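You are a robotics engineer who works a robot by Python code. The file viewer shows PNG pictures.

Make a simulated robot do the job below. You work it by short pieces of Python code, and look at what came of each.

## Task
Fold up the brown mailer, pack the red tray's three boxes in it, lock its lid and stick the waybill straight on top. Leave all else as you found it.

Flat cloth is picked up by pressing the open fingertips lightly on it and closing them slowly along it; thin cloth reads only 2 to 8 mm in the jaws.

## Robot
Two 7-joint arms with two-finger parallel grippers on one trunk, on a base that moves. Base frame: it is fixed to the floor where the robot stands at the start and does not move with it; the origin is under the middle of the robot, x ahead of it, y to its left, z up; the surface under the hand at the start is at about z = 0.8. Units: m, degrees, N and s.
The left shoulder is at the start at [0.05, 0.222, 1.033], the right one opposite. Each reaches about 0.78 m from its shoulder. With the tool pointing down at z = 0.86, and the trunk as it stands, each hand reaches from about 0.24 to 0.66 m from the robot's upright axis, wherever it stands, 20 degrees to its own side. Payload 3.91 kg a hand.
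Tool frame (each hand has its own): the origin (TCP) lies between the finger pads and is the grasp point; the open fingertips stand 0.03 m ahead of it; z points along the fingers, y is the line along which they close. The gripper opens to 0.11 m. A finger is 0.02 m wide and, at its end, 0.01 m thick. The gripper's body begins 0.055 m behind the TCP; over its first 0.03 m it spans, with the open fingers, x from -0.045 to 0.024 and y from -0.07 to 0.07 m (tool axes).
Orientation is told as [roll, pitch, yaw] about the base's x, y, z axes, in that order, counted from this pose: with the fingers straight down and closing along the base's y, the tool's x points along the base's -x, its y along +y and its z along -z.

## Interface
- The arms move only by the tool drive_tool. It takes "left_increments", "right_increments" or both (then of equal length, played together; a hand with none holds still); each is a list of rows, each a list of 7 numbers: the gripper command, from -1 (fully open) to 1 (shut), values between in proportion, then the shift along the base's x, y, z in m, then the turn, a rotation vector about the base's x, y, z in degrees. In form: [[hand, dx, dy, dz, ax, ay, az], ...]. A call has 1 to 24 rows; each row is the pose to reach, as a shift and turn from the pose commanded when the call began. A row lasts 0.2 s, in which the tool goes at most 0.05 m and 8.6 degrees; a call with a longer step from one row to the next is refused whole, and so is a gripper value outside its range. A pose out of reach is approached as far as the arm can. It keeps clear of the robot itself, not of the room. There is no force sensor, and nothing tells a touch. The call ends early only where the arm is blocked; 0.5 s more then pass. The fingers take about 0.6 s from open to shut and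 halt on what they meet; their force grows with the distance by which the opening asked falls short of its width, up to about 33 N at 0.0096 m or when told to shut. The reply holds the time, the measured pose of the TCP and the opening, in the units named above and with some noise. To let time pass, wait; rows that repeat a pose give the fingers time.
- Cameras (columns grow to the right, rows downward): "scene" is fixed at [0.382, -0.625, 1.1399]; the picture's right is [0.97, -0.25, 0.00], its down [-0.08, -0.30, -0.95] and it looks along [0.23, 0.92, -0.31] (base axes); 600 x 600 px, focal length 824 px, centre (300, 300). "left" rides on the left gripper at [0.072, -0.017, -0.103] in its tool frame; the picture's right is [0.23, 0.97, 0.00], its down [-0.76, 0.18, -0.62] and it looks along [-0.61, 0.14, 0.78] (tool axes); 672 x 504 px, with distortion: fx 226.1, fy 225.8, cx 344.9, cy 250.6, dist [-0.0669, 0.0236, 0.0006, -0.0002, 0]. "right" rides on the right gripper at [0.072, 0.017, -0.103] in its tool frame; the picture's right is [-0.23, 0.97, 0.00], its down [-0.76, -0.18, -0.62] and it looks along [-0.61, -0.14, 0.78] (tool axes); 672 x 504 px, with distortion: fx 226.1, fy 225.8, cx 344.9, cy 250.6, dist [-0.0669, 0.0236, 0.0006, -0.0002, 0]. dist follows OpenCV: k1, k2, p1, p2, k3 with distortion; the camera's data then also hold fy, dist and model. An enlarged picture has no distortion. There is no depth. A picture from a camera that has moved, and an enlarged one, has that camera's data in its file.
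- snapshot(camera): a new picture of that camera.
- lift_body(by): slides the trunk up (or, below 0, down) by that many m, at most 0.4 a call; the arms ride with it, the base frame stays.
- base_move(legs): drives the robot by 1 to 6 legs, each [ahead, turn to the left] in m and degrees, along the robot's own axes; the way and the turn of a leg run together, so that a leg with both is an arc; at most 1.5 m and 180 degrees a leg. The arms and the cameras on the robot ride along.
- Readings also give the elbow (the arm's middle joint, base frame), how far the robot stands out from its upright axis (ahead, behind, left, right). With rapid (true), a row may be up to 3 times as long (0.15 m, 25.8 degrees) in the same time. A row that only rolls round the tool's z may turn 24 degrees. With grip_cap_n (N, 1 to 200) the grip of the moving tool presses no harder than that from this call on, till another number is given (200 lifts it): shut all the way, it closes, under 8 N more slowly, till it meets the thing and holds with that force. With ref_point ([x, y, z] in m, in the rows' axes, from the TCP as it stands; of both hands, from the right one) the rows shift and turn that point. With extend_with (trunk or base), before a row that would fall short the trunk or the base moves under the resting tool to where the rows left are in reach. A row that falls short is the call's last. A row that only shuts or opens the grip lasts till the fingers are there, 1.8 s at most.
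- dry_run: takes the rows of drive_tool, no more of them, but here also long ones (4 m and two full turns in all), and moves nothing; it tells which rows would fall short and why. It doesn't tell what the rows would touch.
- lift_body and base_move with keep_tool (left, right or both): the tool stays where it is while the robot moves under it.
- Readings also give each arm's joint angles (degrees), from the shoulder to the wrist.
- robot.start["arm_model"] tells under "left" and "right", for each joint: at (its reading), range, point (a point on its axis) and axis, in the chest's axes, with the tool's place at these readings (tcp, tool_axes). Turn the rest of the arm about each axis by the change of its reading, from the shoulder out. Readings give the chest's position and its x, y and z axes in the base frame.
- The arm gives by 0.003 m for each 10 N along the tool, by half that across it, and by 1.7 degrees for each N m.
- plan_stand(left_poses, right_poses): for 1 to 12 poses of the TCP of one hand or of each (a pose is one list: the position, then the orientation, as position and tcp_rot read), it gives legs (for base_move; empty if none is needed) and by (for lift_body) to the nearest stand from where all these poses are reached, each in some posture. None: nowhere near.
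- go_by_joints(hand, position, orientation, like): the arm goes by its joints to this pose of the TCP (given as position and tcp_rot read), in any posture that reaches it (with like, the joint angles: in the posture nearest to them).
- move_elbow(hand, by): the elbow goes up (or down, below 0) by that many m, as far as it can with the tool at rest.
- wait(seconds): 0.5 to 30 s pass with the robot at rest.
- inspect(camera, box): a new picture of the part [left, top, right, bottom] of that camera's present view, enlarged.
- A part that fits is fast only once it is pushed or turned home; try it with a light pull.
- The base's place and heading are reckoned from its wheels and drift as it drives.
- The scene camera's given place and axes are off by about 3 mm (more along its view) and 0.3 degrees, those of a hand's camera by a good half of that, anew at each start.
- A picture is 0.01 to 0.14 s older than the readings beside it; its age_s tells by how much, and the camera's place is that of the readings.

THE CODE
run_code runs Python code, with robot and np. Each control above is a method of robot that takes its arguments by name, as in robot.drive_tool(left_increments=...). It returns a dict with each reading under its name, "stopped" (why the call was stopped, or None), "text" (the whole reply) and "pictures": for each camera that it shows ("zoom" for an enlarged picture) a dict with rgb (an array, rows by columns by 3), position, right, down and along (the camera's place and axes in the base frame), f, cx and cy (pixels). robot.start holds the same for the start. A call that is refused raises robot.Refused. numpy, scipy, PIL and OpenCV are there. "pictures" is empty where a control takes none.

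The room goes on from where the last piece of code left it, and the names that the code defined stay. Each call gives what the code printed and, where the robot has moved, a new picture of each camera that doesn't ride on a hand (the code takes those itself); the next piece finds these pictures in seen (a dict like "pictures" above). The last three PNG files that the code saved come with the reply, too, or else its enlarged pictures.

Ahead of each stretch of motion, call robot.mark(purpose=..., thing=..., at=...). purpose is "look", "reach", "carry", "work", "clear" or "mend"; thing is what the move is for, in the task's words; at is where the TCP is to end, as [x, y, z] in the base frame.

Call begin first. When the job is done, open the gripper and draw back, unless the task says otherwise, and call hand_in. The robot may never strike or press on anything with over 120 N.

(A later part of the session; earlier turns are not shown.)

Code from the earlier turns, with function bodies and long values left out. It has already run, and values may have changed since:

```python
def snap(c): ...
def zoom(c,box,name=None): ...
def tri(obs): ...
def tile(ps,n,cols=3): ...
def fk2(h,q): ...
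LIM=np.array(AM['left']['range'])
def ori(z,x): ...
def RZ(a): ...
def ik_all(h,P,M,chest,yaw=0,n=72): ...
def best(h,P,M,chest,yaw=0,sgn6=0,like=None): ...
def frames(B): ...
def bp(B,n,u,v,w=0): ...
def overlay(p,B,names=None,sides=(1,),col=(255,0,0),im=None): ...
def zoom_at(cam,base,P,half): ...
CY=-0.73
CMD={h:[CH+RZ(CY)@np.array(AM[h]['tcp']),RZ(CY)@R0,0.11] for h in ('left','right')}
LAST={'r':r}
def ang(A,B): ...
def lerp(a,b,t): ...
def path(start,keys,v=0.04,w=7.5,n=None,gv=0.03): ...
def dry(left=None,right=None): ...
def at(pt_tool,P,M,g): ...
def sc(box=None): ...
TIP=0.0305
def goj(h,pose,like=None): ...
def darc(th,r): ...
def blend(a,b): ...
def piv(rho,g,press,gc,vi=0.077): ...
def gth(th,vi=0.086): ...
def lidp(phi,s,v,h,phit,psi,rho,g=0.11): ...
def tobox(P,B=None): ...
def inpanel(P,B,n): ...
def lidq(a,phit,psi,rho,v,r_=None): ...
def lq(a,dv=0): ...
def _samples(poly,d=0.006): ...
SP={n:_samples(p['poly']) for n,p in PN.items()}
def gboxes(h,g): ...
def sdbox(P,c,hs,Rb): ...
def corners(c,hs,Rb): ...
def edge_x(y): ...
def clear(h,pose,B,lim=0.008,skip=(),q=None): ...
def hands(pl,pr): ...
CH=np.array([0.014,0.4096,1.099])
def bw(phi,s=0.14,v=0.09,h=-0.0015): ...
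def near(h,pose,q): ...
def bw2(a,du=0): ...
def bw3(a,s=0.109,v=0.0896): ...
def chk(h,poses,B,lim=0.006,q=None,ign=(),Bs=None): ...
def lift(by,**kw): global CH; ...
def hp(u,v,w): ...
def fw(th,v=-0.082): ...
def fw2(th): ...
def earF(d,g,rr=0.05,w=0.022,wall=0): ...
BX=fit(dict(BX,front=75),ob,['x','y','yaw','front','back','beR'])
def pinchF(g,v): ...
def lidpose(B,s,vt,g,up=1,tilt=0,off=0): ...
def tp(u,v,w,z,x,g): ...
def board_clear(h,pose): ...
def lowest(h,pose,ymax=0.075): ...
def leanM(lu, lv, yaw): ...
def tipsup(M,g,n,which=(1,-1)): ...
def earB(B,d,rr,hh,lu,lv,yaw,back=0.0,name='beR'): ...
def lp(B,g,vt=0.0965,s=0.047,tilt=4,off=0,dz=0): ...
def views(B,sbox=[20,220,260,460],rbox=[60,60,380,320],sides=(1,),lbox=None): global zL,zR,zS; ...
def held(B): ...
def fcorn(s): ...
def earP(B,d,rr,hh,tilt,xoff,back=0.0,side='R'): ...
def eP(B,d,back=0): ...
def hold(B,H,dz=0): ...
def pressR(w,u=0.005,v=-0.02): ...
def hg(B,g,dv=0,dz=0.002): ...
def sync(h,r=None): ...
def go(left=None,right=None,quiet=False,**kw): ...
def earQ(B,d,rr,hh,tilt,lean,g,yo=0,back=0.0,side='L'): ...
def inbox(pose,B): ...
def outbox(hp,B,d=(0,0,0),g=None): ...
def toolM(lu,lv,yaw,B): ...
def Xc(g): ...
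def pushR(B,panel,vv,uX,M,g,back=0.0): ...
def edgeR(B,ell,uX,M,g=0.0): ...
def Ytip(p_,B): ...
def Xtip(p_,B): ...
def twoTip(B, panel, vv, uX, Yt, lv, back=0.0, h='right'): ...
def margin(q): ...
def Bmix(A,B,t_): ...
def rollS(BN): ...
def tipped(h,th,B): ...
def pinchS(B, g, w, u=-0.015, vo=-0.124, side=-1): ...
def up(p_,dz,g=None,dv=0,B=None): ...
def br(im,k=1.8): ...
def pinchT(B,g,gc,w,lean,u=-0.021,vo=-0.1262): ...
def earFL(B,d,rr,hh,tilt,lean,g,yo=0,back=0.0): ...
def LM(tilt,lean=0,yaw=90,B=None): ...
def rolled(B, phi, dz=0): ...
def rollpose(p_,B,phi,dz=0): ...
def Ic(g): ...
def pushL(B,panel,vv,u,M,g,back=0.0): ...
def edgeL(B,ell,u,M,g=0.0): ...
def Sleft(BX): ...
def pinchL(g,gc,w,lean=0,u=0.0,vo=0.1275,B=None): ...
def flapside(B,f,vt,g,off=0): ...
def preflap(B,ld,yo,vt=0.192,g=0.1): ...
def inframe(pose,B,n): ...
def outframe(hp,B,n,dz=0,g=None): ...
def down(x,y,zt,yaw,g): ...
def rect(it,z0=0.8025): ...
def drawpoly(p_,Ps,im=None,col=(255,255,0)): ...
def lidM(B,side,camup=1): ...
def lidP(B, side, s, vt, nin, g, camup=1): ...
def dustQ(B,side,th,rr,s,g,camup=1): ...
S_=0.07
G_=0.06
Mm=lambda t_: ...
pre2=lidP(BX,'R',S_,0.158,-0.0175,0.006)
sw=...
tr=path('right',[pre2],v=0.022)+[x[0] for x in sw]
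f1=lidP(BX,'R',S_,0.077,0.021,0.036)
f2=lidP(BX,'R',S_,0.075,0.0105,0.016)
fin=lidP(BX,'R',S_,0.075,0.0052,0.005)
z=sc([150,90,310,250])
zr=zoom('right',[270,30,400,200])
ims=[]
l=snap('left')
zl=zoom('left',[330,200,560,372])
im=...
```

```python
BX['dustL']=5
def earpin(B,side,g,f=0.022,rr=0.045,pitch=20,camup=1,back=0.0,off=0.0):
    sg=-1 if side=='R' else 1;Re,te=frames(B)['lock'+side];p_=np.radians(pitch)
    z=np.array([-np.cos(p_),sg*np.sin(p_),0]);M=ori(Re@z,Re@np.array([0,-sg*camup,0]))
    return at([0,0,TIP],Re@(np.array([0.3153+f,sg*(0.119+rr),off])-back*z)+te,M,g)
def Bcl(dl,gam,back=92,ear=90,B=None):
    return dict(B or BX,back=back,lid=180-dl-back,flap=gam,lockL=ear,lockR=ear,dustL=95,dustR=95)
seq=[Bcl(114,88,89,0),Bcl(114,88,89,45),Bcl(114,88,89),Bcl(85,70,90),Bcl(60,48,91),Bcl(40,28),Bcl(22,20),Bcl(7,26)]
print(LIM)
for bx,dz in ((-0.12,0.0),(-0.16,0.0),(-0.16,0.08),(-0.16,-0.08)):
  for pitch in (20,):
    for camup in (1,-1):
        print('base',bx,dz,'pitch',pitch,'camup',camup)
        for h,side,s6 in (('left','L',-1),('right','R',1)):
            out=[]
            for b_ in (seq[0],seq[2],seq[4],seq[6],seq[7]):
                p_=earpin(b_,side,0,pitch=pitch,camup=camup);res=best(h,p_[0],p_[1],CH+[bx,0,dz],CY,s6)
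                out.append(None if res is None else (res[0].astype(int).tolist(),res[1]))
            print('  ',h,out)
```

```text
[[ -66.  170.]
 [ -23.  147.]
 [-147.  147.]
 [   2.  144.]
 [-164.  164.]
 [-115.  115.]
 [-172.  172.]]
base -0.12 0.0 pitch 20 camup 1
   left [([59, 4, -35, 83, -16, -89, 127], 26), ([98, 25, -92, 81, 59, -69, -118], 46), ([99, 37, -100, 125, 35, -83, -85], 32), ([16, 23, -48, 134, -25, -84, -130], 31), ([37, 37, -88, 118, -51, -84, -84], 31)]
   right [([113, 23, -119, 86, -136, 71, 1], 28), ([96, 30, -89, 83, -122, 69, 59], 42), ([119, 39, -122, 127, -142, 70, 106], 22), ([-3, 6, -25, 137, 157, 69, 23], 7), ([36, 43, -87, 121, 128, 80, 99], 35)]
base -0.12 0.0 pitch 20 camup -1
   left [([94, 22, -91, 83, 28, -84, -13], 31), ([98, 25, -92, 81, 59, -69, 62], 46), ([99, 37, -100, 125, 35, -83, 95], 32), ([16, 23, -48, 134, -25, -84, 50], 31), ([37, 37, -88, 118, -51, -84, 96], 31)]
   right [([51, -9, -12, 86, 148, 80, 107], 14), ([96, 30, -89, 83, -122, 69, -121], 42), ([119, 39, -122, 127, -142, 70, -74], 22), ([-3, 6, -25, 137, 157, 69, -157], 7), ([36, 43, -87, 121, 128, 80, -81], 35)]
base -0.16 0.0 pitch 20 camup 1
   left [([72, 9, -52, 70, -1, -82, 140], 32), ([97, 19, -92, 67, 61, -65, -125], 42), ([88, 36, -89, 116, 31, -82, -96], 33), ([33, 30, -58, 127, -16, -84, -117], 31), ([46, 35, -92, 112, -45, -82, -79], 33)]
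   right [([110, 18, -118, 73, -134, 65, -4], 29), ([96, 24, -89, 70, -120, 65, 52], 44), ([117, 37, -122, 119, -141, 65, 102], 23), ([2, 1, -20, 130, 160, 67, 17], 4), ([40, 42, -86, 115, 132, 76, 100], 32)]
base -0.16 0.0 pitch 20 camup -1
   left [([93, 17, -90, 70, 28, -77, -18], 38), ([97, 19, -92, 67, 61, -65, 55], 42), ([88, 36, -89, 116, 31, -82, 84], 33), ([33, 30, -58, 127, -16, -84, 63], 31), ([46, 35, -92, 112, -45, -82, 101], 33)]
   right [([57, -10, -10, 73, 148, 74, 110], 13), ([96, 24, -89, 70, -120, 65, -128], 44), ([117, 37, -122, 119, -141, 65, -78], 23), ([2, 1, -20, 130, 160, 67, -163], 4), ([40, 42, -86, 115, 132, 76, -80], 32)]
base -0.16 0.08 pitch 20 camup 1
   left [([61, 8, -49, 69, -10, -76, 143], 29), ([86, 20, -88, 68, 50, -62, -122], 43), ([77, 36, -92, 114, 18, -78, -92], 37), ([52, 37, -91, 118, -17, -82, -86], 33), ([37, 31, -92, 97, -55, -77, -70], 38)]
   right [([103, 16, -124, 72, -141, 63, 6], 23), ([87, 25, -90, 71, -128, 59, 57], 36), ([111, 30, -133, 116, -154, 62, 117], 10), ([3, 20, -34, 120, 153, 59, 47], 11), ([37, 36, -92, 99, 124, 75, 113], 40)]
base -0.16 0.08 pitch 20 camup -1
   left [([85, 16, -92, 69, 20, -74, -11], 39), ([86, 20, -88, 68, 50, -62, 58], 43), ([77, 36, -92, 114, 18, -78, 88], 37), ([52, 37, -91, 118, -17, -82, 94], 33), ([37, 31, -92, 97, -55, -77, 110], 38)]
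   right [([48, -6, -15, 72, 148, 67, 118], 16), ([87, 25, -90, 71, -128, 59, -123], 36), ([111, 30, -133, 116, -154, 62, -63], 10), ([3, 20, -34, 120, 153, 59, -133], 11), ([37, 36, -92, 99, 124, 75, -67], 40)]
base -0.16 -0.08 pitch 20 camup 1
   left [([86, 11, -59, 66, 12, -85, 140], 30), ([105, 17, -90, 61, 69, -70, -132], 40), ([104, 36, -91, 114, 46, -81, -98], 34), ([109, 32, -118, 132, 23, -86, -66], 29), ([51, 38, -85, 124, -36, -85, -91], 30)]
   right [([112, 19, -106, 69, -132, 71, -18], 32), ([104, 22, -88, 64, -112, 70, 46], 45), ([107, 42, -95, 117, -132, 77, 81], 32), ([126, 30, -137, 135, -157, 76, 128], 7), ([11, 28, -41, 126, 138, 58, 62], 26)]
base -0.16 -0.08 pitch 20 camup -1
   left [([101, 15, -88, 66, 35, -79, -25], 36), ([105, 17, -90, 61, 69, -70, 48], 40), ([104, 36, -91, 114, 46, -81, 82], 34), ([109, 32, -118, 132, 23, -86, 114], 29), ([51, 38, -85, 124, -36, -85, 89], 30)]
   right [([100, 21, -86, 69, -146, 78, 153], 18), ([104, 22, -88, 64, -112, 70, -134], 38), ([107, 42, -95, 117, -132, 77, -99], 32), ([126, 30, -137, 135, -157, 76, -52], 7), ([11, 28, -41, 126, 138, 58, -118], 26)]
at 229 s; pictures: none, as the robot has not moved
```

```python
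Bq=dict(BX,flap=90)
hp=inframe(CMD['left'],BX,'flap')
o1=outframe(hp,BX,'flap',g=0.03)
o2=outframe((hp[0]+[0,0.062,0],hp[1],0.03),dict(BX,flap=92),'flap')
preL=lidP(BX,'L',S_,0.198,-0.015,0.006,-1);pre2L=lidP(BX,'L',S_,0.158,-0.015,0.006,-1)
mid=lerp(o2,preL,0.45);mid=(mid[0]+[0,0.012,0],mid[1],0.012)
tl=[o1,o1]+path(o1,[o2,mid,preL],v=0.03,w=8.3)
print(len(tl));q=chk('left',tl,Bq,lim=0.01)
swL=[dustQ(BX,'L',th,rr,S_,G_,-1) for th,rr in ((28,0.049),(36,0.048),(49,0.047),(63,0.045),(79,0.044),(96,0.043),(113,0.043),(128,0.044))]
finL=lidP(BX,'L',S_,0.075,0.0052,0.005,-1)
q=chk('left',[pre2L]+[x[0] for x in swL]+[finL],BX,q=q,Bs=[BX]+[x[1] for x in swL]+[dict(BX,dustL=172)],ign=[('f','dust'),('f','lid')],lim=0.012)
dry(left=tl+[pre2L]+[x[0] for x in swL]+[finL])
```

```text
15
left 0 [ 54.  30. -30.  67. 130. -79.  41.] [('f-tip', 'flap', 7), ('f-tip', 'lockL', 7), ('f-mid', 'lockL', 7)]
left 1 [ 54.  30. -30.  67. 130. -79.  41.] [('f-tip', 'flap', 7), ('f-tip', 'lockL', 7), ('f-mid', 'lockL', 7)]
left 2 [ 55.  33. -30.  64. 133. -82.  41.] [('f-tip', 'lockL', 8), ('f-mid', 'lockL', 9)]
left 3 [ 57.  36. -32.  60. 136. -85.  40.] [('f-tip', 'lockL', 10)]
left 4 [ 57.  36. -32.  59. 137. -87.  32.] [('f-tip', 'lockL', 3)]
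left 5 [ 56.  36. -33.  57. 137. -88.  22.] [('f-tip', 'lockL', 2)]
left 6 [ 56.  36. -33.  55. 137. -89.  12.] [('f-tip', 'lockL', 5)]
left 14 [ 56.  31. -38.  39. 137. -94. -65.] []
left 9 [ 47.  26. -35.  63. 130. -75. -55.] []
dry 25 every row is in reach
at 229 s; pictures: scene
```

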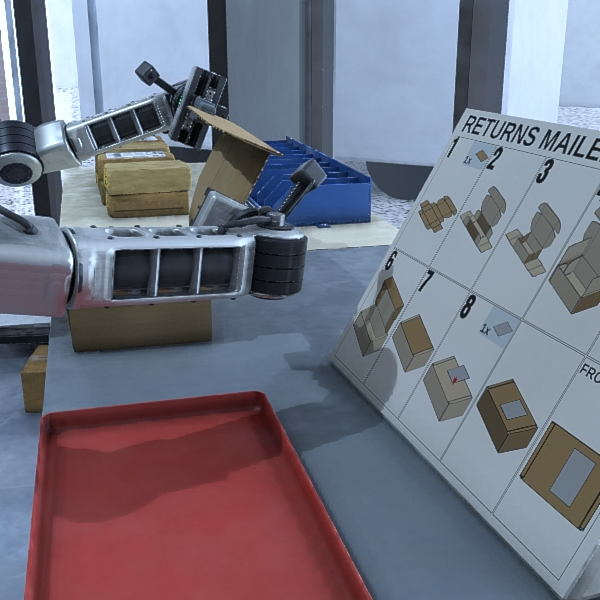

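```python
o2=outframe((hp[0]+[0,0.076,0],hp[1],0.03),dict(BX,flap=92),'flap')
mid=lerp(o2,preL,0.45);mid=(mid[0]+[0,0.004,0],mid[1],0.012)
tl=[o1]+path(o1,[o2,mid,preL],v=0.032,w=8.4)
chk('left',tl[3:],Bq,lim=0.008)
robot.mark(purpose='reach',thing='mailer left dust flap',at=[float(x) for x in preL[0]])
r=go(left=tl)
BX['flap']=88
l=snap('left'); r_=snap('right')
z=sc([150,90,310,250])
tile([overlay(l,BX,im=br(l,1.3)),overlay(z,BX,names=['flap','lockR','lid'])],'w.png',2)
zl=zoom('left',[220,60,450,280]);tile([overlay(zl,BX,names=['dustL','lid'],sides=(1,-1),im=br(zl,1.2)),br(zl,1.2)],'s.png',2)
```

```text
left 10 [ 55.  29. -32.  39. 132. -95. -64.] []
NOTE ["left joints allow a turn about the tool's z of: [110.0, -240.0]"]
t 233.5 stopped: None
  left [0.5785 0.612  0.9353] [-90.3, -61.5, -0.4] gap 0.0059 dP mm [0.6 0.3 1.4] dR [-0.1  0.   0.1] q [  53   25  -17   39  118 -100  -61]
  right [0.5558 0.279  0.9419] [-89.9, 61.4, 179.4] gap 0.0066 dP mm [-0.3  0.  -1.9] dR [-0.   0.1  0.1] q [ 60  38 -66  61 -20  71 -69]
  chest [0.0153, 0.4114, 1.1003]
at 234 s; pictures: scene, w.png, s.png
```

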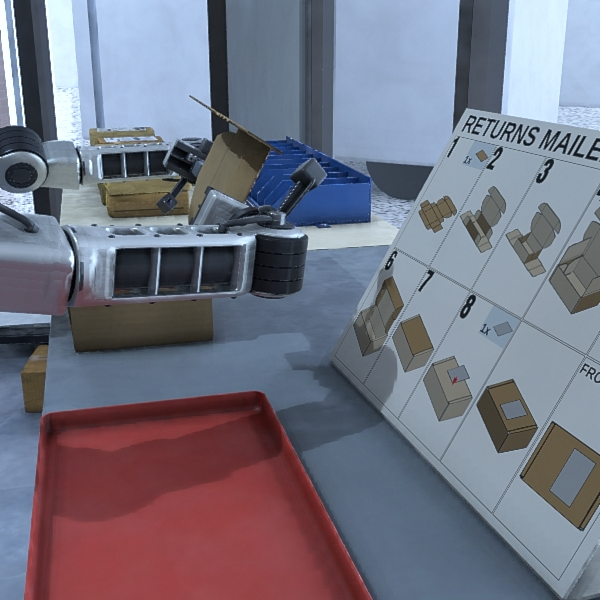

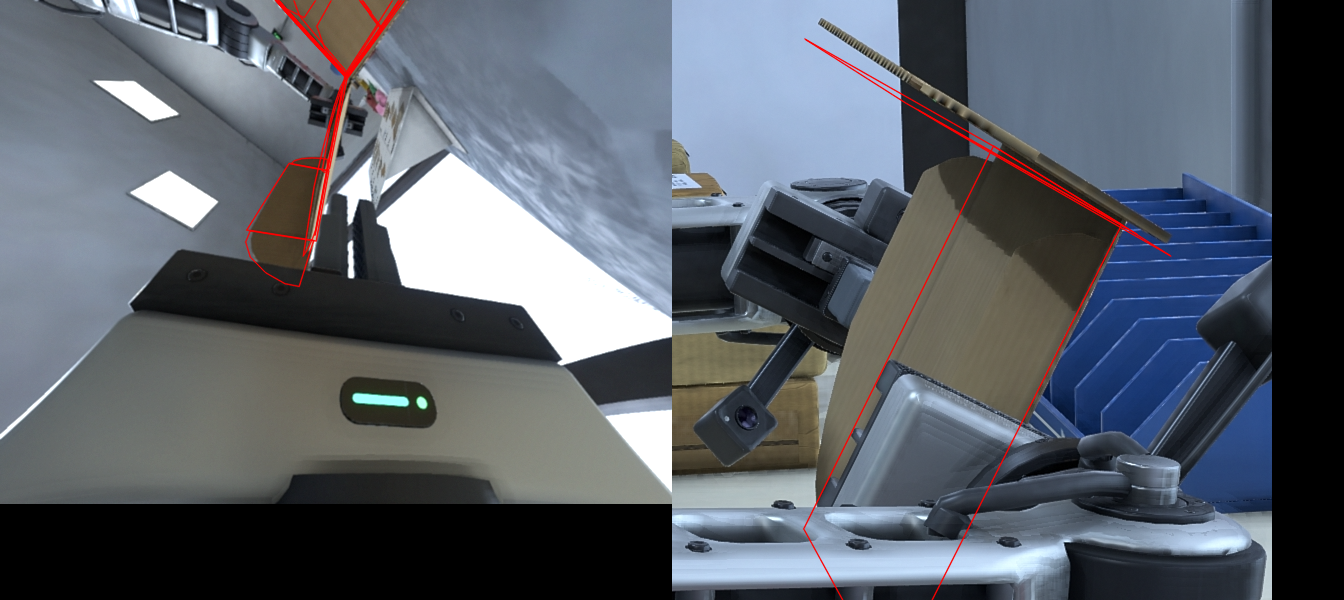

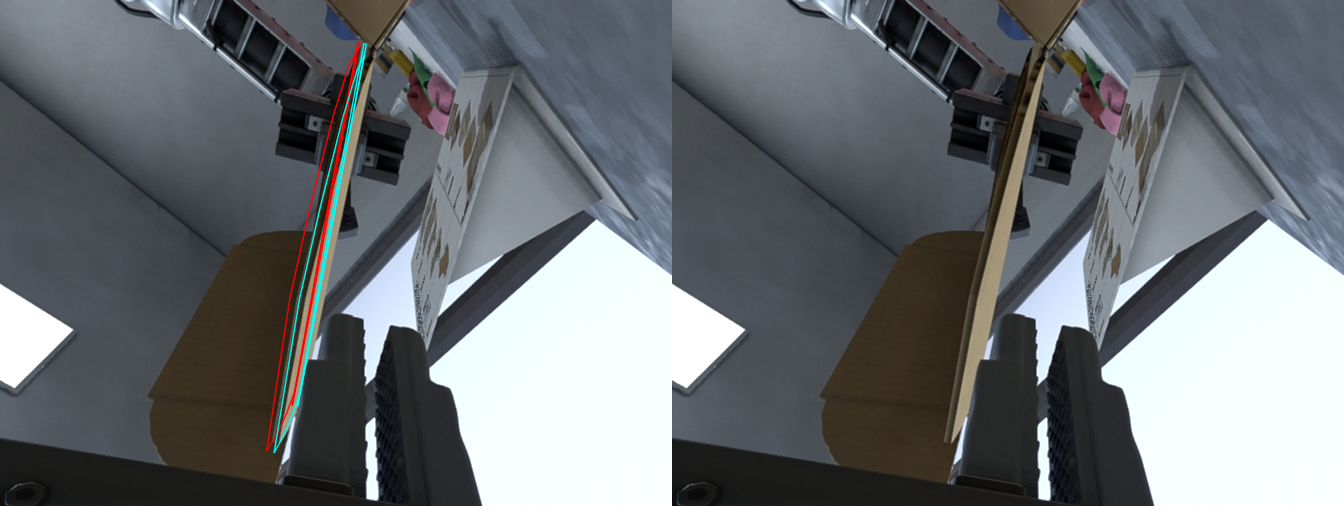

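```python
pre2L=lidP(BX,'L',S_,0.158,-0.0165,0.006,-1)
tl=path('left',[pre2L],v=0.022)+[x[0] for x in swL]
robot.mark(purpose='work',thing='mailer left dust flap',at=[float(x) for x in tl[-1][0]])
r=go(left=tl)
BX['dustL']=126
l=snap('left'); r_=snap('right')
zl=zoom('left',[200,60,480,290]);tile([overlay(zl,BX,names=['dustL','lid'],im=br(zl,1.3)),overlay(r_,BX,names=['dustL','lid'])],'w.png',2)
```

```text
NOTE ["left joints allow a turn about the tool's z of: [120.0, -240.0]"]
t 235.9 stopped: None
  left [0.5556 0.4978 0.946 ] [-90.5, -61.5, -0.5] gap 0.0593 dP mm [0.  1.7 0.8] dR [-0.2  0.  -0.1] q [ 43  20 -20  64 117 -82 -50]
  right [0.5553 0.2776 0.9422] [-89.9, 61.4, 179.7] gap 0.0067 dP mm [-0.8 -1.4 -1.6] dR [-0.   0.1  0.4] q [ 60  38 -66  61 -20  71 -68]
  chest [0.0154, 0.4105, 1.0979]
at 236 s; pictures: scene, w.png
```

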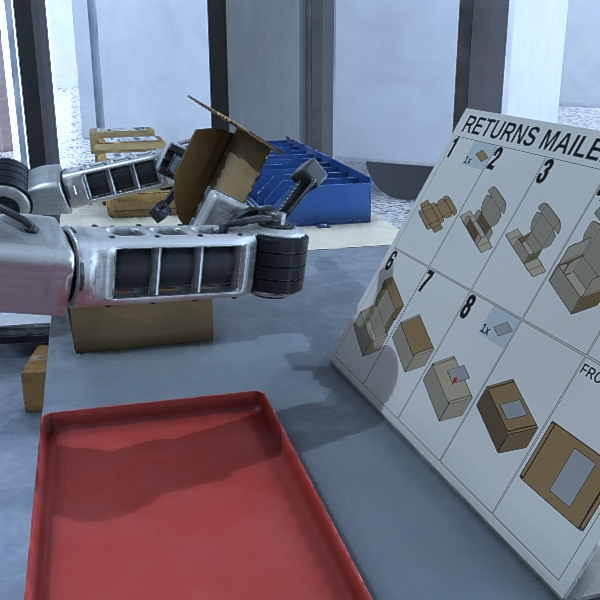

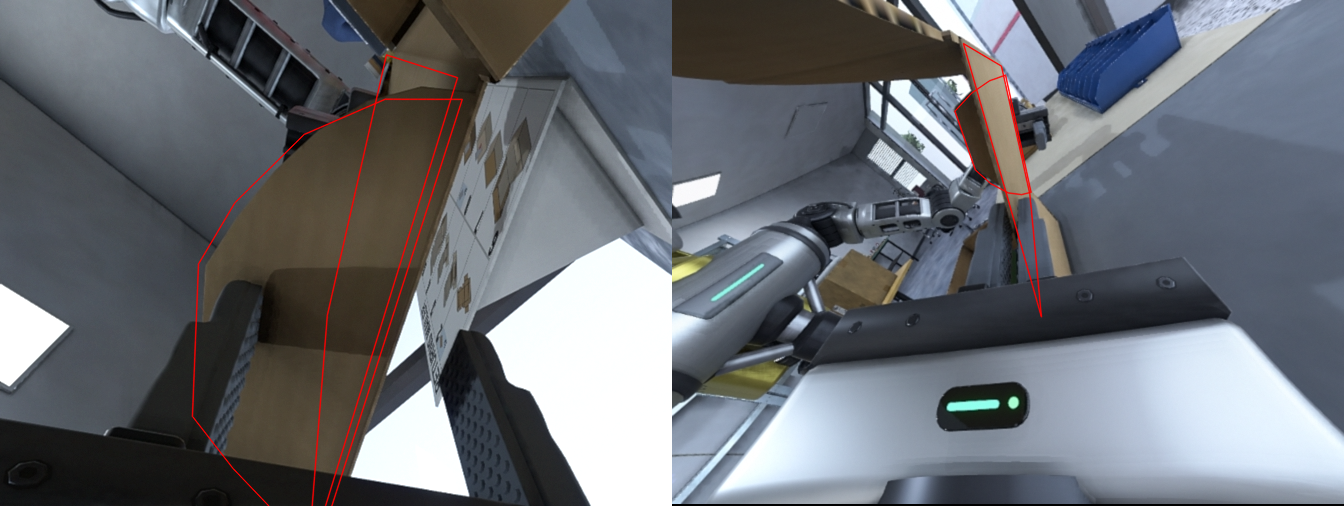

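```python
f1=lidP(BX,'L',S_,0.077,0.021,0.036,-1);f2=lidP(BX,'L',S_,0.075,0.0105,0.016,-1);finL=lidP(BX,'L',S_,0.075,0.0050,0.005,-1)
for p_ in (f1,f2,finL): p_[0][:]+=[0.0008,-0.001,0]
r=go(left=[f1,f2,finL,finL])
BX['dustL']=172
l=snap('left'); r_=snap('right')
zl=zoom('left',[200,60,480,290]);tile([overlay(zl,BX,names=['dustL','lid'],im=br(zl,1.3)),r_],'w.png',2)
```

```text
NOTE ["left joints allow a turn about the tool's z of: [120.0, -240.0]"]
t 237.0 stopped: None
  left [0.5589 0.4898 0.9447] [-90.1, -61.6, -1.1] gap 0.0065 dP mm [-0.1  1.9  1. ] dR [-0.  -0.1 -0.4] q [ 44  19 -21  62 116 -82 -51]
  right [0.5553 0.2777 0.9426] [-89.9, 61.4, 179.6] gap 0.0067 dP mm [-0.8 -1.3 -1.2] dR [-0.   0.1  0.3] q [ 60  38 -66  61 -20  71 -68]
  chest [0.0155, 0.4107, 1.0979]
at 237 s; pictures: scene, w.png
```

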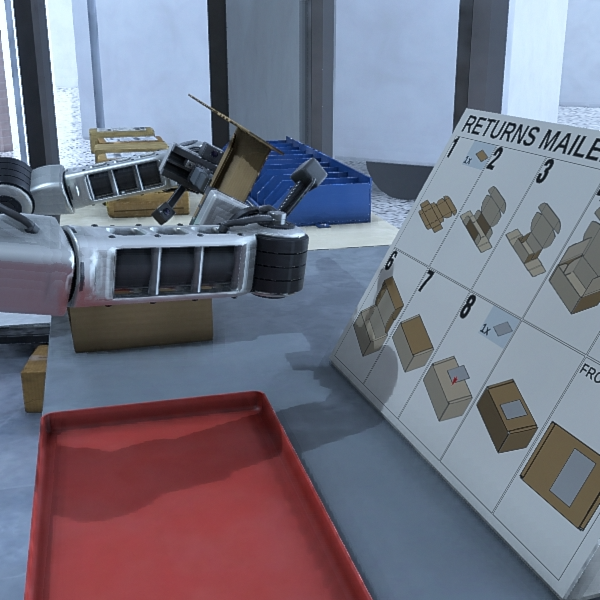

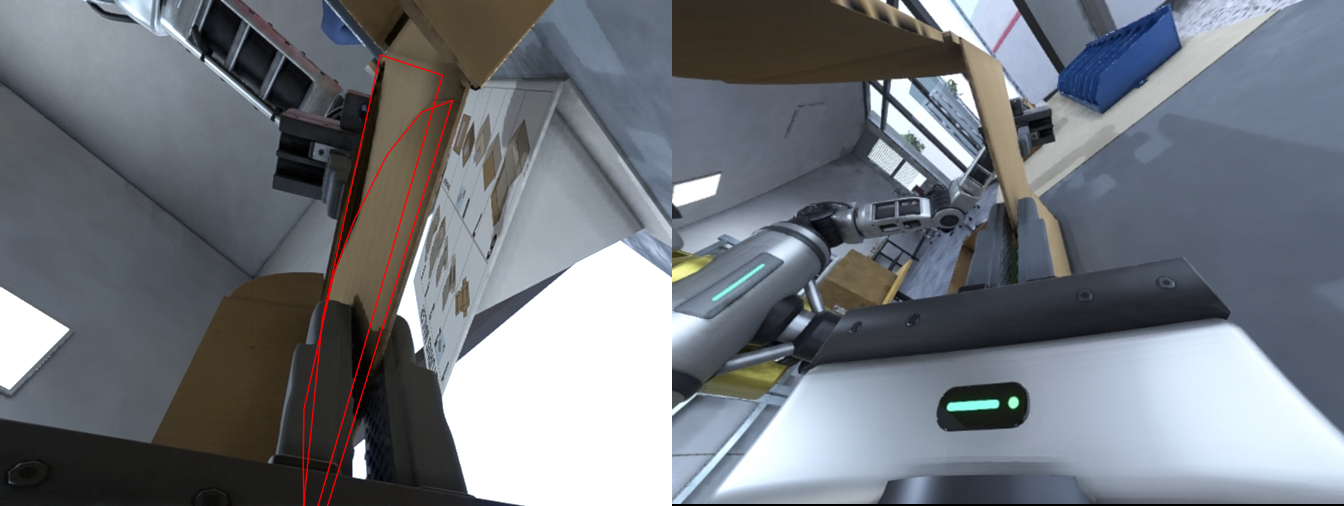

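```python
def rel(side,cu):
    ks=[lidP(BX,side,S_,0.075,0.02,0.036,cu),lidP(BX,side,S_,0.078,0.032,0.056,cu),lidP(BX,side,S_,0.085,0.035,0.056,cu),lidP(BX,side,S_,0.108,0.036,0.056,cu),lidP(BX,side,S_,0.135,0.036,0.05,cu)]
    return ks
tl=rel('L',-1);tr=rel('R',1)
robot.mark(purpose='clear',thing='mailer dust flaps',at=[float(x) for x in tr[-1][0]])
r=go(left=tl,right=tr)
BX.update(dustL=97,dustR=97)
l=snap('left'); r_=snap('right');z=sc([130,70,330,270])
tile([overlay(l,BX,im=br(l,1.3)),overlay(r_,BX,im=br(r_,1.3))],'w.png',2);tile([overlay(z,BX),z],'s.png',2)
```

```text
NOTE ["left joints allow a turn about the tool's z of: [120.0, -240.0]", "right joints allow a turn about the tool's z of: [260.0, -110.0]"]
t 238.5 stopped: None
  left [0.5514 0.5492 0.9484] [-90.3, -61.6, -0.5] gap 0.0502 dP mm [-0.2  0.2  0.6] dR [-0.1 -0.1  0. ] q [ 43  25 -18  62 121 -87 -51]
  right [0.5461 0.2176 0.9477] [-90.0, 61.6, 179.2] gap 0.0504 dP mm [-0.9 -0.5 -0.1] dR [-0.  -0.1 -0. ] q [ 60  44 -64  59 -19  78 -69]
  chest [0.0154, 0.4106, 1.0981]
at 238 s; pictures: scene, w.png, s.png
```

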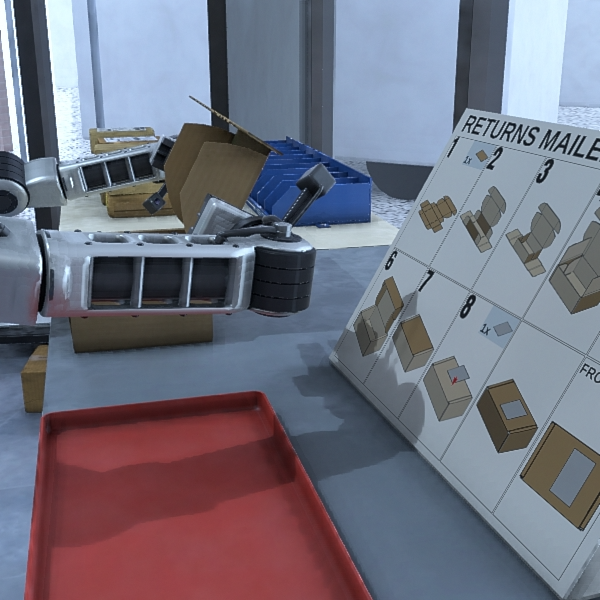

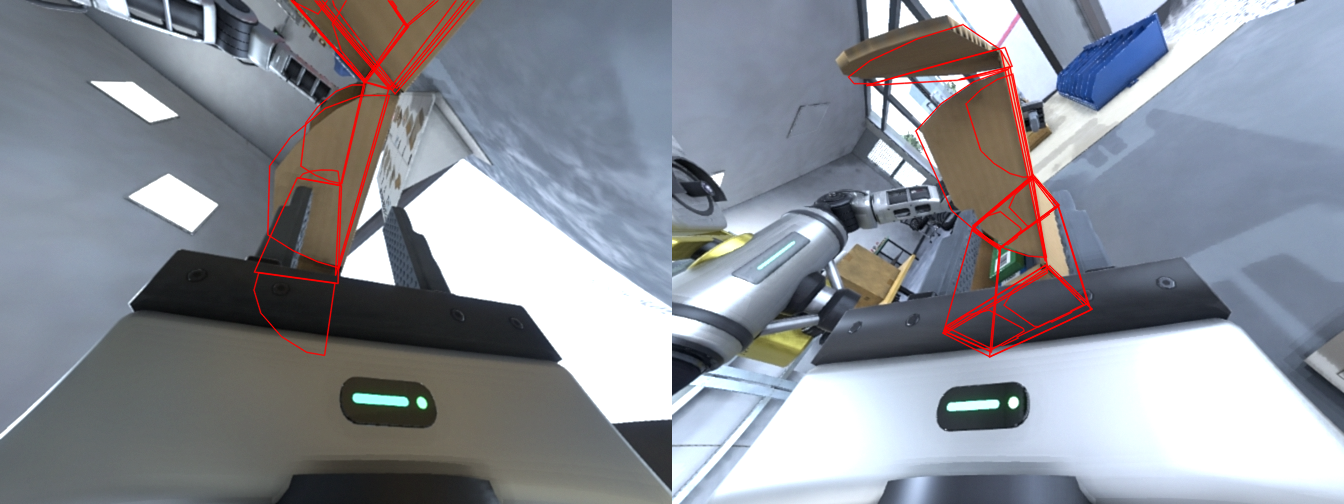

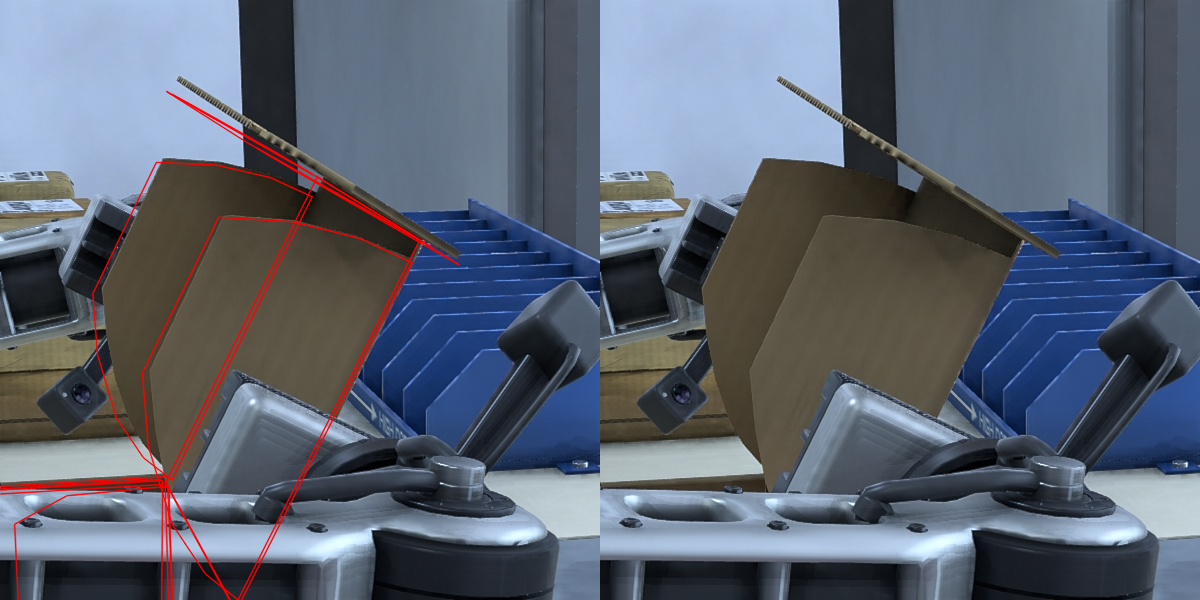

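```python
zr=zoom('right',[150,0,390,280]);zl=zoom('left',[240,50,440,290])
tile([br(zl,1.5),br(zr,1.3)],'w.png',2)
P_,e_=tri([(r_,(245,131)),(z,(222,216))]);q_=inpanel(P_,BX,'lid');print(q_.round(4),e_,np.degrees(np.arctan2(q_[2],-q_[1]-0.108)))
P_,e_=tri([(l,(272,172)),(z,(103,290))]);q_=inpanel(P_,BX,'lid');print(q_.round(4),e_,np.degrees(np.arctan2(q_[2],q_[1]-0.108)))
zs=z
```

```text
[ 0.2872 -0.0981  0.0702] [array([-0.5, -1. ]), array([-0.7,  1.8])] 98.04147870672993
[0.2248 0.1028 0.0673] [array([0.6, 0.3]), array([-1.1, -0.2])] 94.4439355414535
at 238 s; pictures: w.png
```

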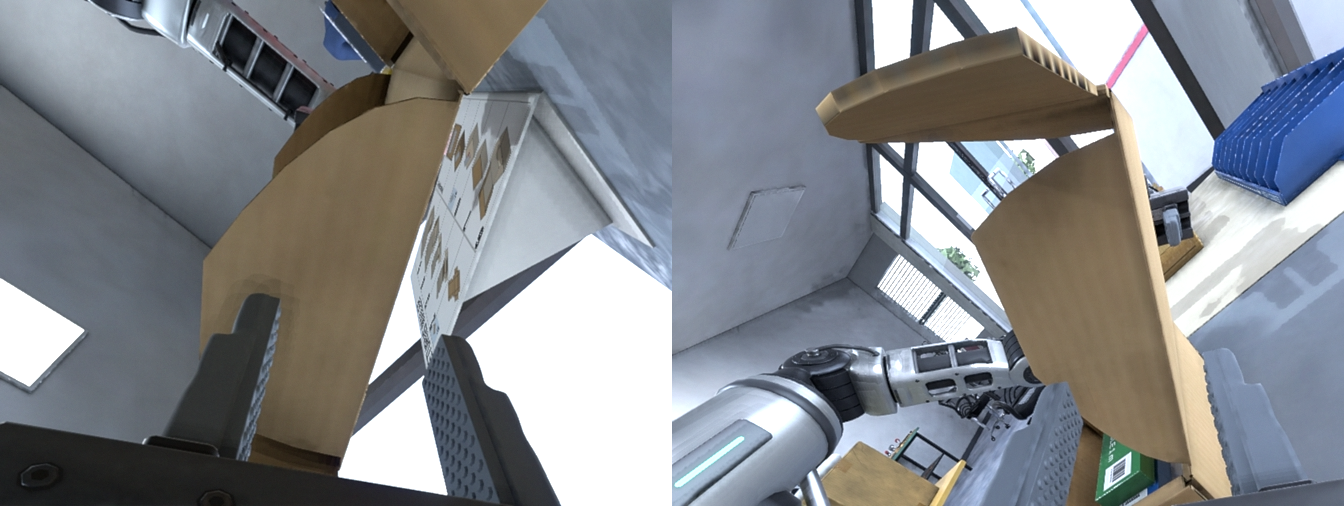

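```python
BX.update(dustL=94,dustR=98,flap=85.5,lid=-27.5)
for h in ('left','right'):
    P,M,g=CMD[h];print(h,[x for d_ in np.linspace(0,0.16,9) for x in clear(h,(P-[d_,0,0],M,g),BX,0.012)])
old={h:np.array(LAST['r'][h+'_position']) for h in CMD}
robot.mark(purpose='reach',thing='mailer lock ears',at=[float(CMD['right'][0][0]-0.16),float(CMD['right'][0][1]),float(CMD['right'][0][2])])
r=robot.base_move(legs=[[-0.16,0]]);LAST['r']=r
print(r['text'])
```

```text
left []
right []
time: 240.1
left_position: [0.3931, 0.5513, 0.9473]
left_tcp_rot: [-90.3, -61.6, -0.4]
left_finger_gap: 0.0502
left_joint angles: [43.0, 25.0, -18.3, 62.6, 120.7, -86.7, -51.1]
left_elbow: [0.1099, 0.7507, 0.9131]
right_position: [0.3875, 0.218, 0.9461]
right_tcp_rot: [-89.8, 61.6, 179.3]
right_finger_gap: 0.0504
right_joint angles: [59.6, 43.7, -63.6, 58.8, -19.2, 78.5, -69.1]
right_elbow: [0.1015, -0.0057, 0.9909]
trunk travel left (down, up): [-0.34, 0.142]
robot x, y, heading: [-0.1451, 0.4104, -0.8]
stands out: [0.609, 0.293, 0.408, 0.484]
chest position: [-0.1446, 0.4112, 1.0978]
chest axes: [[0.9999, -0.012, 0.0002], [0.012, 0.9999, 0.0], [-0.0002, 0.0, 1.0]]
at 240 s; pictures: scene
```

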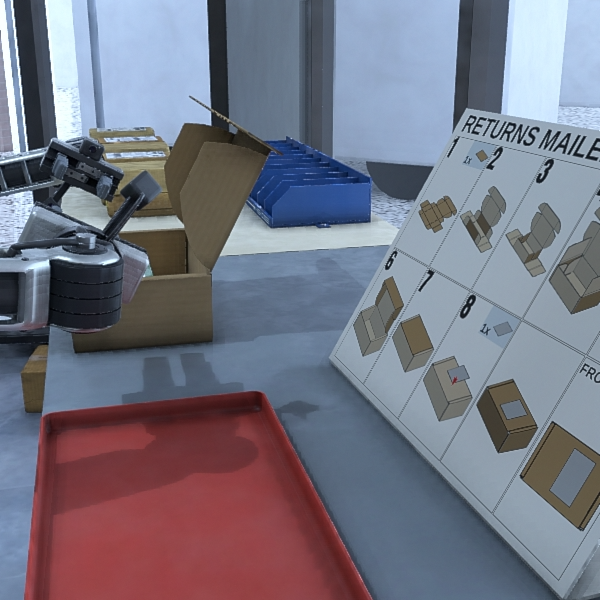

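```python
for h in CMD: CMD[h][0]=CMD[h][0]+(np.array(r[h+'_position'])-old[h])*[1,1,0]
CH=np.array(r['chest position']);CY=-0.72
l=snap('left'); r_=snap('right');L1=l;R1=r_
tile([overlay(l,BX,im=br(l,1.3)),overlay(r_,BX,im=br(r_,1.3)),br(l,1.3),br(r_,1.3)],'w.png',2)
```

```text
at 240 s; pictures: w.png
```

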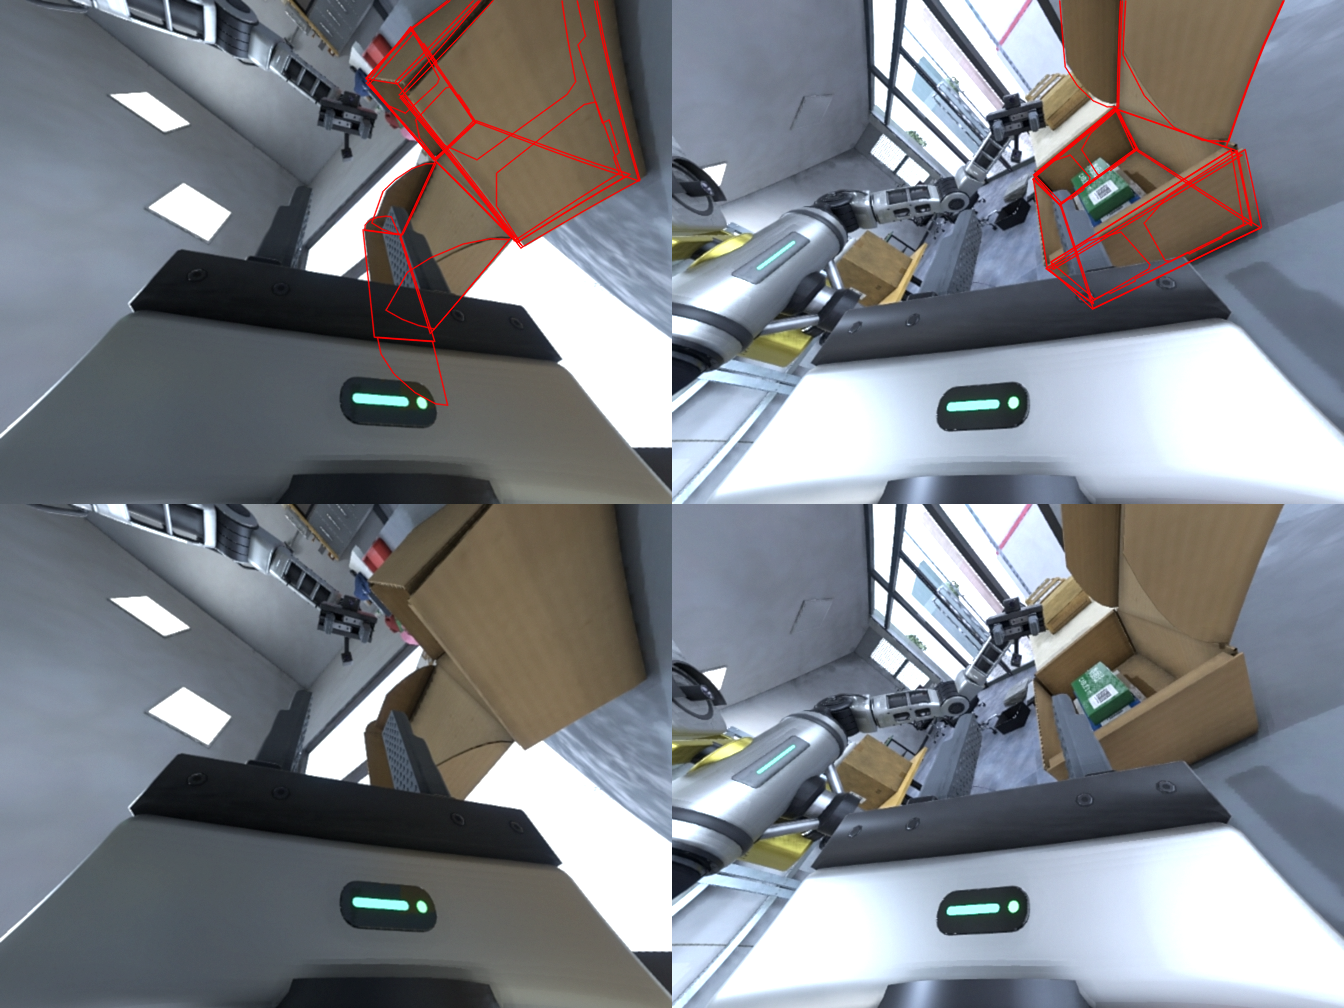

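```python
BX['x']+=0.001
EP=dict(f=0.03,rr=0.042,pitch=16,camup=-1)
def jpose(h,q,g=0.04):
    P,M,pp,_=fk2(h,q);return (RZ(CY)@P+CH,RZ(CY)@M,g)
qr=np.array(LAST['r']['right_joint angles']);print(jpose('right',qr)[0],LAST['r']['right_position'])
for back in (0.075,0.11):
    tgt=earpin(BX,'R',0.04,back=back,**EP)
    qs,el=ik_all('right',tgt[0],tgt[1],CH,CY);k=qs[:,5]<0;qs=qs[k]
    qt=qs[np.linalg.norm(qs-[80,20,-80,75,20,-77,-15],axis=1).argmin()];print(back,tgt[0].round(3),qt.round(0))
    for t_ in np.linspace(0,1,11):
        q=qr+(qt-qr)*t_;ps_=jpose('right',q);print(round(t_,1),ps_[0].round(3),ps_[1][:,2].round(2),clear('right',ps_,BX,0.02,q=q))
```

```text
[0.3871 0.2176 0.9459] [0.3875, 0.218, 0.9461]
0.075 [0.49  0.252 1.091] [ 92.  25. -75.  85.  33. -89. -29.]
0.0 [0.387 0.218 0.946] [ 0.02  1.   -0.  ] []
0.1 [0.438 0.242 0.984] [0.23 0.97 0.07] []
0.2 [0.483 0.257 1.021] [0.44 0.89 0.13] [('f+tip', 'dustR', 3)]
0.3 [0.52  0.265 1.053] [0.61 0.77 0.16] [('f+tip', 'flap', -2), ('f+tip', 'dustR', 2), ('f+tip', 'lockR', 2), ('f+mid', 'flap', 10), ('f+mid', 'dustR', 16), ('f+mid', 'lockR', 7), ('f-tip', 'flap', 12)]
0.4 [0.548 0.267 1.079] [0.76 0.63 0.15] [('f+tip', 'flap', 3), ('f+tip', 'lockR', 4), ('f+mid', 'flap', -1), ('f+mid', 'lockR', -8), ('f+root', 'lockR', 7)]
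0.5 [0.566 0.266 1.095] [0.87 0.48 0.1 ] [('f+mid', 'flap', 11), ('f+mid', 'lockR', -3), ('f+root', 'flap', 14), ('f+root', 'lockR', 0), ('body', 'lockR', 13)]
0.6 [0.573 0.265 1.103] [0.95 0.32 0.01] [('f+mid', 'flap', 11), ('f+mid', 'lockR', 6), ('f+root', 'flap', 11), ('f+root', 'lockR', 4), ('body', 'flap', 17), ('body', 'lockR', 15)]
0.7 [0.569 0.262 1.103] [ 0.98  0.16 -0.12] [('f+mid', 'flap', 8), ('f+mid', 'lockR', 10), ('f+root', 'flap', 12), ('f+root', 'lockR', 15)]
0.8 [0.554 0.26  1.099] [ 0.96  0.01 -0.26] [('f+tip', 'flap', 13), ('f+tip', 'lockR', 13), ('f+mid', 'flap', 4), ('f+mid', 'lockR', 5)]
0.9 [0.527 0.257 1.094] [ 0.9  -0.14 -0.4 ] [('f+tip', 'flap', 0), ('f+tip', 'lockR', -4), ('f+mid', 'flap', 13), ('f+mid', 'lockR', 17)]
1.0 [0.489 0.253 1.091] [ 0.8  -0.29 -0.52] []
0.11 [0.461 0.263 1.109] [ 93.  25. -74.  91.  35. -95. -28.]
0.0 [0.387 0.218 0.946] [ 0.02  1.   -0.  ] []
0.1 [0.439 0.244 0.988] [0.24 0.97 0.07] []
0.2 [0.483 0.261 1.029] [0.44 0.89 0.14] [('f+tip', 'dustR', 1)]
0.3 [0.518 0.27  1.065] [0.61 0.77 0.18] [('f+tip', 'flap', -6), ('f+tip', 'dustR', 13), ('f+tip', 'lockR', -3), ('f+mid', 'flap', 2), ('f+mid', 'dustR', 16), ('f+mid', 'lockR', -1)]
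0.4 [0.543 0.273 1.094] [0.76 0.63 0.17] [('f+tip', 'flap', 13), ('f+tip', 'lockR', 16), ('f+mid', 'flap', 2), ('f+mid', 'lockR', -3), ('f+root', 'lockR', 10), ('body', 'lockR', 18)]
0.5 [0.558 0.274 1.112] [0.87 0.47 0.12] [('f+mid', 'flap', 11), ('f+mid', 'lockR', 12), ('f+root', 'flap', 12), ('f+root', 'lockR', 11), ('body', 'lockR', 15)]
0.6 [0.562 0.274 1.12 ] [0.95 0.32 0.02] [('f+root', 'flap', 19)]
0.7 [0.554 0.274 1.121] [ 0.98  0.17 -0.12] []
0.8 [0.535 0.272 1.117] [ 0.96  0.02 -0.27] [('f+mid', 'flap', 19)]
0.9 [0.503 0.269 1.112] [ 0.9  -0.13 -0.41] [('f+tip', 'flap', 17)]
1.0 [0.461 0.263 1.109] [ 0.8  -0.29 -0.52] []
at 240 s; pictures: none, as the robot has not moved
```

```python
Fm_=frames(BX);PTS=np.concatenate([SP[n]@Fm_[n][0].T+Fm_[n][1] for n in SP])[::3]
def mind(h,pose,pts=None):
    pts=PTS if pts is None else pts
    P,M,g=pose;X=(pts-P)@M
    return min(sdbox(X,c_,hs,Rb).min() for k,(c_,hs,Rb) in gboxes(h,g).items())
tgt=earpin(BX,'R',0.04,back=0.075,**EP)
rng=np.random.default_rng(0);res=[]
base_q=np.array([92,25,-75,85,33,-89,-29.])
for i in range(500):
    qv=base_q+rng.normal(0,1,7)*[10,14,10,14,10,18,5]+[3,10,0,8,-3,15,-3]
    if qv[5]>-35 or qv[5]<-108: continue
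    ps_=[jpose('right',qr+(qv-qr)*t_) for t_ in np.linspace(0,1,11)]
    m=min(mind('right',p_) for p_ in ps_[2:])
    if m<0.03: continue
    p2=[lerp(ps_[-1],tgt,t_) for t_ in (0.3,0.6,0.85)]
    m2=min(mind('right',p_) for p_ in p2)
    if m2<0.015: continue
    Ln=sum(np.linalg.norm(a_[0]-b_[0]) for a_,b_ in zip(ps_,ps_[1:]))+np.linalg.norm(ps_[-1][0]-tgt[0])+0.002*ang(ps_[-1][1],tgt[1])
    res.append((round(Ln,3),round(m,3),round(m2,3),qv.round(0),ps_[-1][0].round(3),round(ang(ps_[-1][1],tgt[1]))))
res.sort(key=lambda x:x[0])
for x in res[:8]: print(x)
```

```text
(np.float64(0.46), np.float64(0.037), np.float64(0.04), array([ 93.,  50., -84., 120.,  21., -57., -29.]), array([0.404, 0.281, 1.115]), 43)
(np.float64(0.491), np.float64(0.037), np.float64(0.036), array([ 82.,  44., -69., 111.,  22., -44., -33.]), array([0.43 , 0.319, 1.147]), 53)
(np.float64(0.549), np.float64(0.032), np.float64(0.037), array([ 92.,  40., -65., 102.,  51., -62., -34.]), array([0.439, 0.292, 1.175]), 38)
(np.float64(0.57), np.float64(0.044), np.float64(0.038), array([ 86.,  45., -79., 124.,  31., -58., -38.]), array([0.362, 0.343, 1.068]), 50)
(np.float64(0.573), np.float64(0.035), np.float64(0.035), array([ 90.,  40., -78., 115.,  43., -63., -43.]), array([0.388, 0.348, 1.076]), 45)
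(np.float64(0.582), np.float64(0.034), np.float64(0.04), array([ 99.,  35., -78., 110.,  36., -65., -28.]), array([0.414, 0.348, 1.164]), 39)
(np.float64(0.583), np.float64(0.031), np.float64(0.034), array([ 91.,  37., -68.,  98.,  33., -44., -27.]), array([0.466, 0.322, 1.212]), 51)
(np.float64(0.59), np.float64(0.031), np.float64(0.034), array([ 86.,  56., -64.,  93.,  38., -43., -30.]), array([0.497, 0.105, 1.182]), 37)
at 240 s; pictures: none, as the robot has not moved
```

```python
qv=np.array([93,48,-84,118,22,-60,-29.])
ps_=[jpose('right',qr+(qv-qr)*t_) for t_ in np.linspace(0,1,21)]
print([round(mind('right',p_),3) for p_ in ps_],min(hands(CMD['left'],p_)[0] for p_ in ps_))
via=ps_[-1]
robot.mark(purpose='reach',thing='mailer right lock ear',at=[float(x) for x in via[0]])
r=goj('right',via,like=qv)
preL=earpin(BX,'L',0.04,back=0.075,**EP);preR=earpin(BX,'R',0.04,back=0.075,**EP)
print(ang(CMD['left'][1],preL[1]),ang(CMD['right'][1],preR[1]))
r_=snap('right');tile([overlay(r_,BX,im=br(r_,1.2))],'w.png',1)
```

```text
[np.float64(0.045), np.float64(0.061), np.float64(0.046), np.float64(0.038), np.float64(0.034), np.float64(0.033), np.float64(0.034), np.float64(0.032), np.float64(0.029), np.float64(0.032), np.float64(0.036), np.float64(0.04), np.float64(0.044), np.float64(0.048), np.float64(0.052), np.float64(0.055), np.float64(0.059), np.float64(0.064), np.float64(0.072), np.float64(0.082), np.float64(0.094)] 0.233
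t 244.4 stopped: None
  left [0.3926 0.5512 0.9472] [-90.3, -61.6, -0.4] gap 0.0502 dP mm [-0.7  0.1 -0.6] dR [-0.1 -0.1  0.1] q [ 43  25 -18  62 121 -87 -51]
  right [0.4139 0.2788 1.1092] [-78.9, 14.7, 104.9] gap 0.0504 dP mm [-0.1  1.   0.1] dR [ 0.2 -0.   0.1] q [102  48 -94 118  22 -58 -22]
  chest [-0.1459, 0.4112, 1.099]
127.54629492979181 39.48137996135483
at 244 s; pictures: scene, w.png
```

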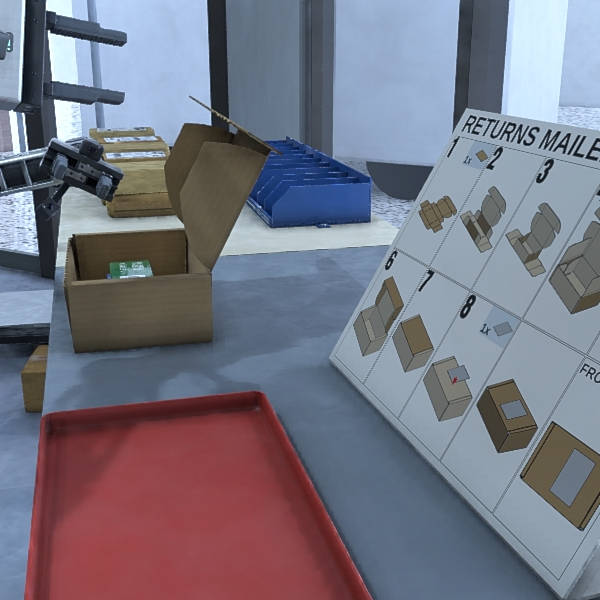

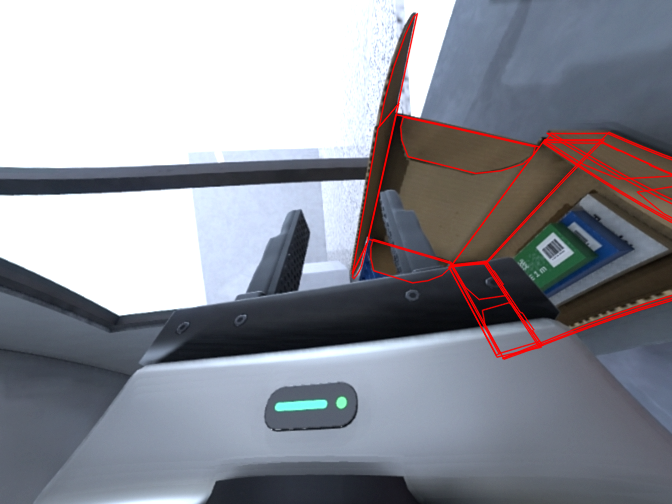

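```python
a0=tuple(CMD['left'])
m1=lerp(a0,preL,0.35);m1=(m1[0]+[-0.02,0.025,0.02],m1[1],m1[2])
m2=lerp(a0,preL,0.7);m2=(m2[0]+[-0.02,0.018,0.02],m2[1],m2[2])
tl=path('left',[m1,m2,preL],v=0.03,w=8.2)
tr=path('right',[preR],v=0.03,w=8.2,n=len(tl))
print(len(tl),[round(mind('left',p_),3) for p_ in tl],[round(mind('right',p_),3) for p_ in tr])
print([hands(a_,b_)[0] for a_,b_ in zip(tl,tr)])
q=np.array(LAST['r']['left_joint angles'])
for p_ in tl:
    q=near('left',p_,q);print(q.round(0))
dry(left=tl,right=tr)
```

```text
16 [np.float64(0.056), np.float64(0.069), np.float64(0.072), np.float64(0.074), np.float64(0.079), np.float64(0.081), np.float64(0.079), np.float64(0.078), np.float64(0.074), np.float64(0.066), np.float64(0.059), np.float64(0.05), np.float64(0.042), np.float64(0.037), np.float64(0.033), np.float64(0.033)] [np.float64(0.09), np.float64(0.086), np.float64(0.083), np.float64(0.079), np.float64(0.075), np.float64(0.071), np.float64(0.067), np.float64(0.063), np.float64(0.059), np.float64(0.054), np.float64(0.05), np.float64(0.046), np.float64(0.041), np.float64(0.037), np.float64(0.034), np.float64(0.031)]
[np.float64(0.246), np.float64(0.241), np.float64(0.238), np.float64(0.236), np.float64(0.234), np.float64(0.232), np.float64(0.228), np.float64(0.225), np.float64(0.222), np.float64(0.208), np.float64(0.194), np.float64(0.173), np.float64(0.145), np.float64(0.115), np.float64(0.085), np.float64(0.057)]
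[ 45.  27. -19.  67. 115. -85. -49.]
[ 47.  31. -23.  72. 112. -82. -47.]
[ 50.  34. -26.  76. 109. -79. -45.]
[ 54.  37. -31.  80. 105. -77. -42.]
[ 59.  40. -35.  83. 101. -76. -40.]
[ 64.  42. -41.  86.  97. -75. -37.]
[ 69.  42. -46.  88.  92. -74. -34.]
[ 75.  42. -52.  89.  86. -74. -31.]
[ 80.  41. -57.  90.  81. -75. -29.]
[ 85.  40. -63.  91.  75. -76. -26.]
[ 89.  38. -68.  91.  70. -77. -24.]
[ 93.  35. -72.  90.  64. -79. -23.]
[ 96.  31. -76.  89.  58. -81. -21.]
[ 98.  28. -80.  87.  53. -83. -21.]
[ 99.  24. -84.  84.  47. -84. -21.]
[101.  20. -88.  81.  42. -86. -21.]
dry 16 every row is in reach
at 244 s; pictures: scene
```

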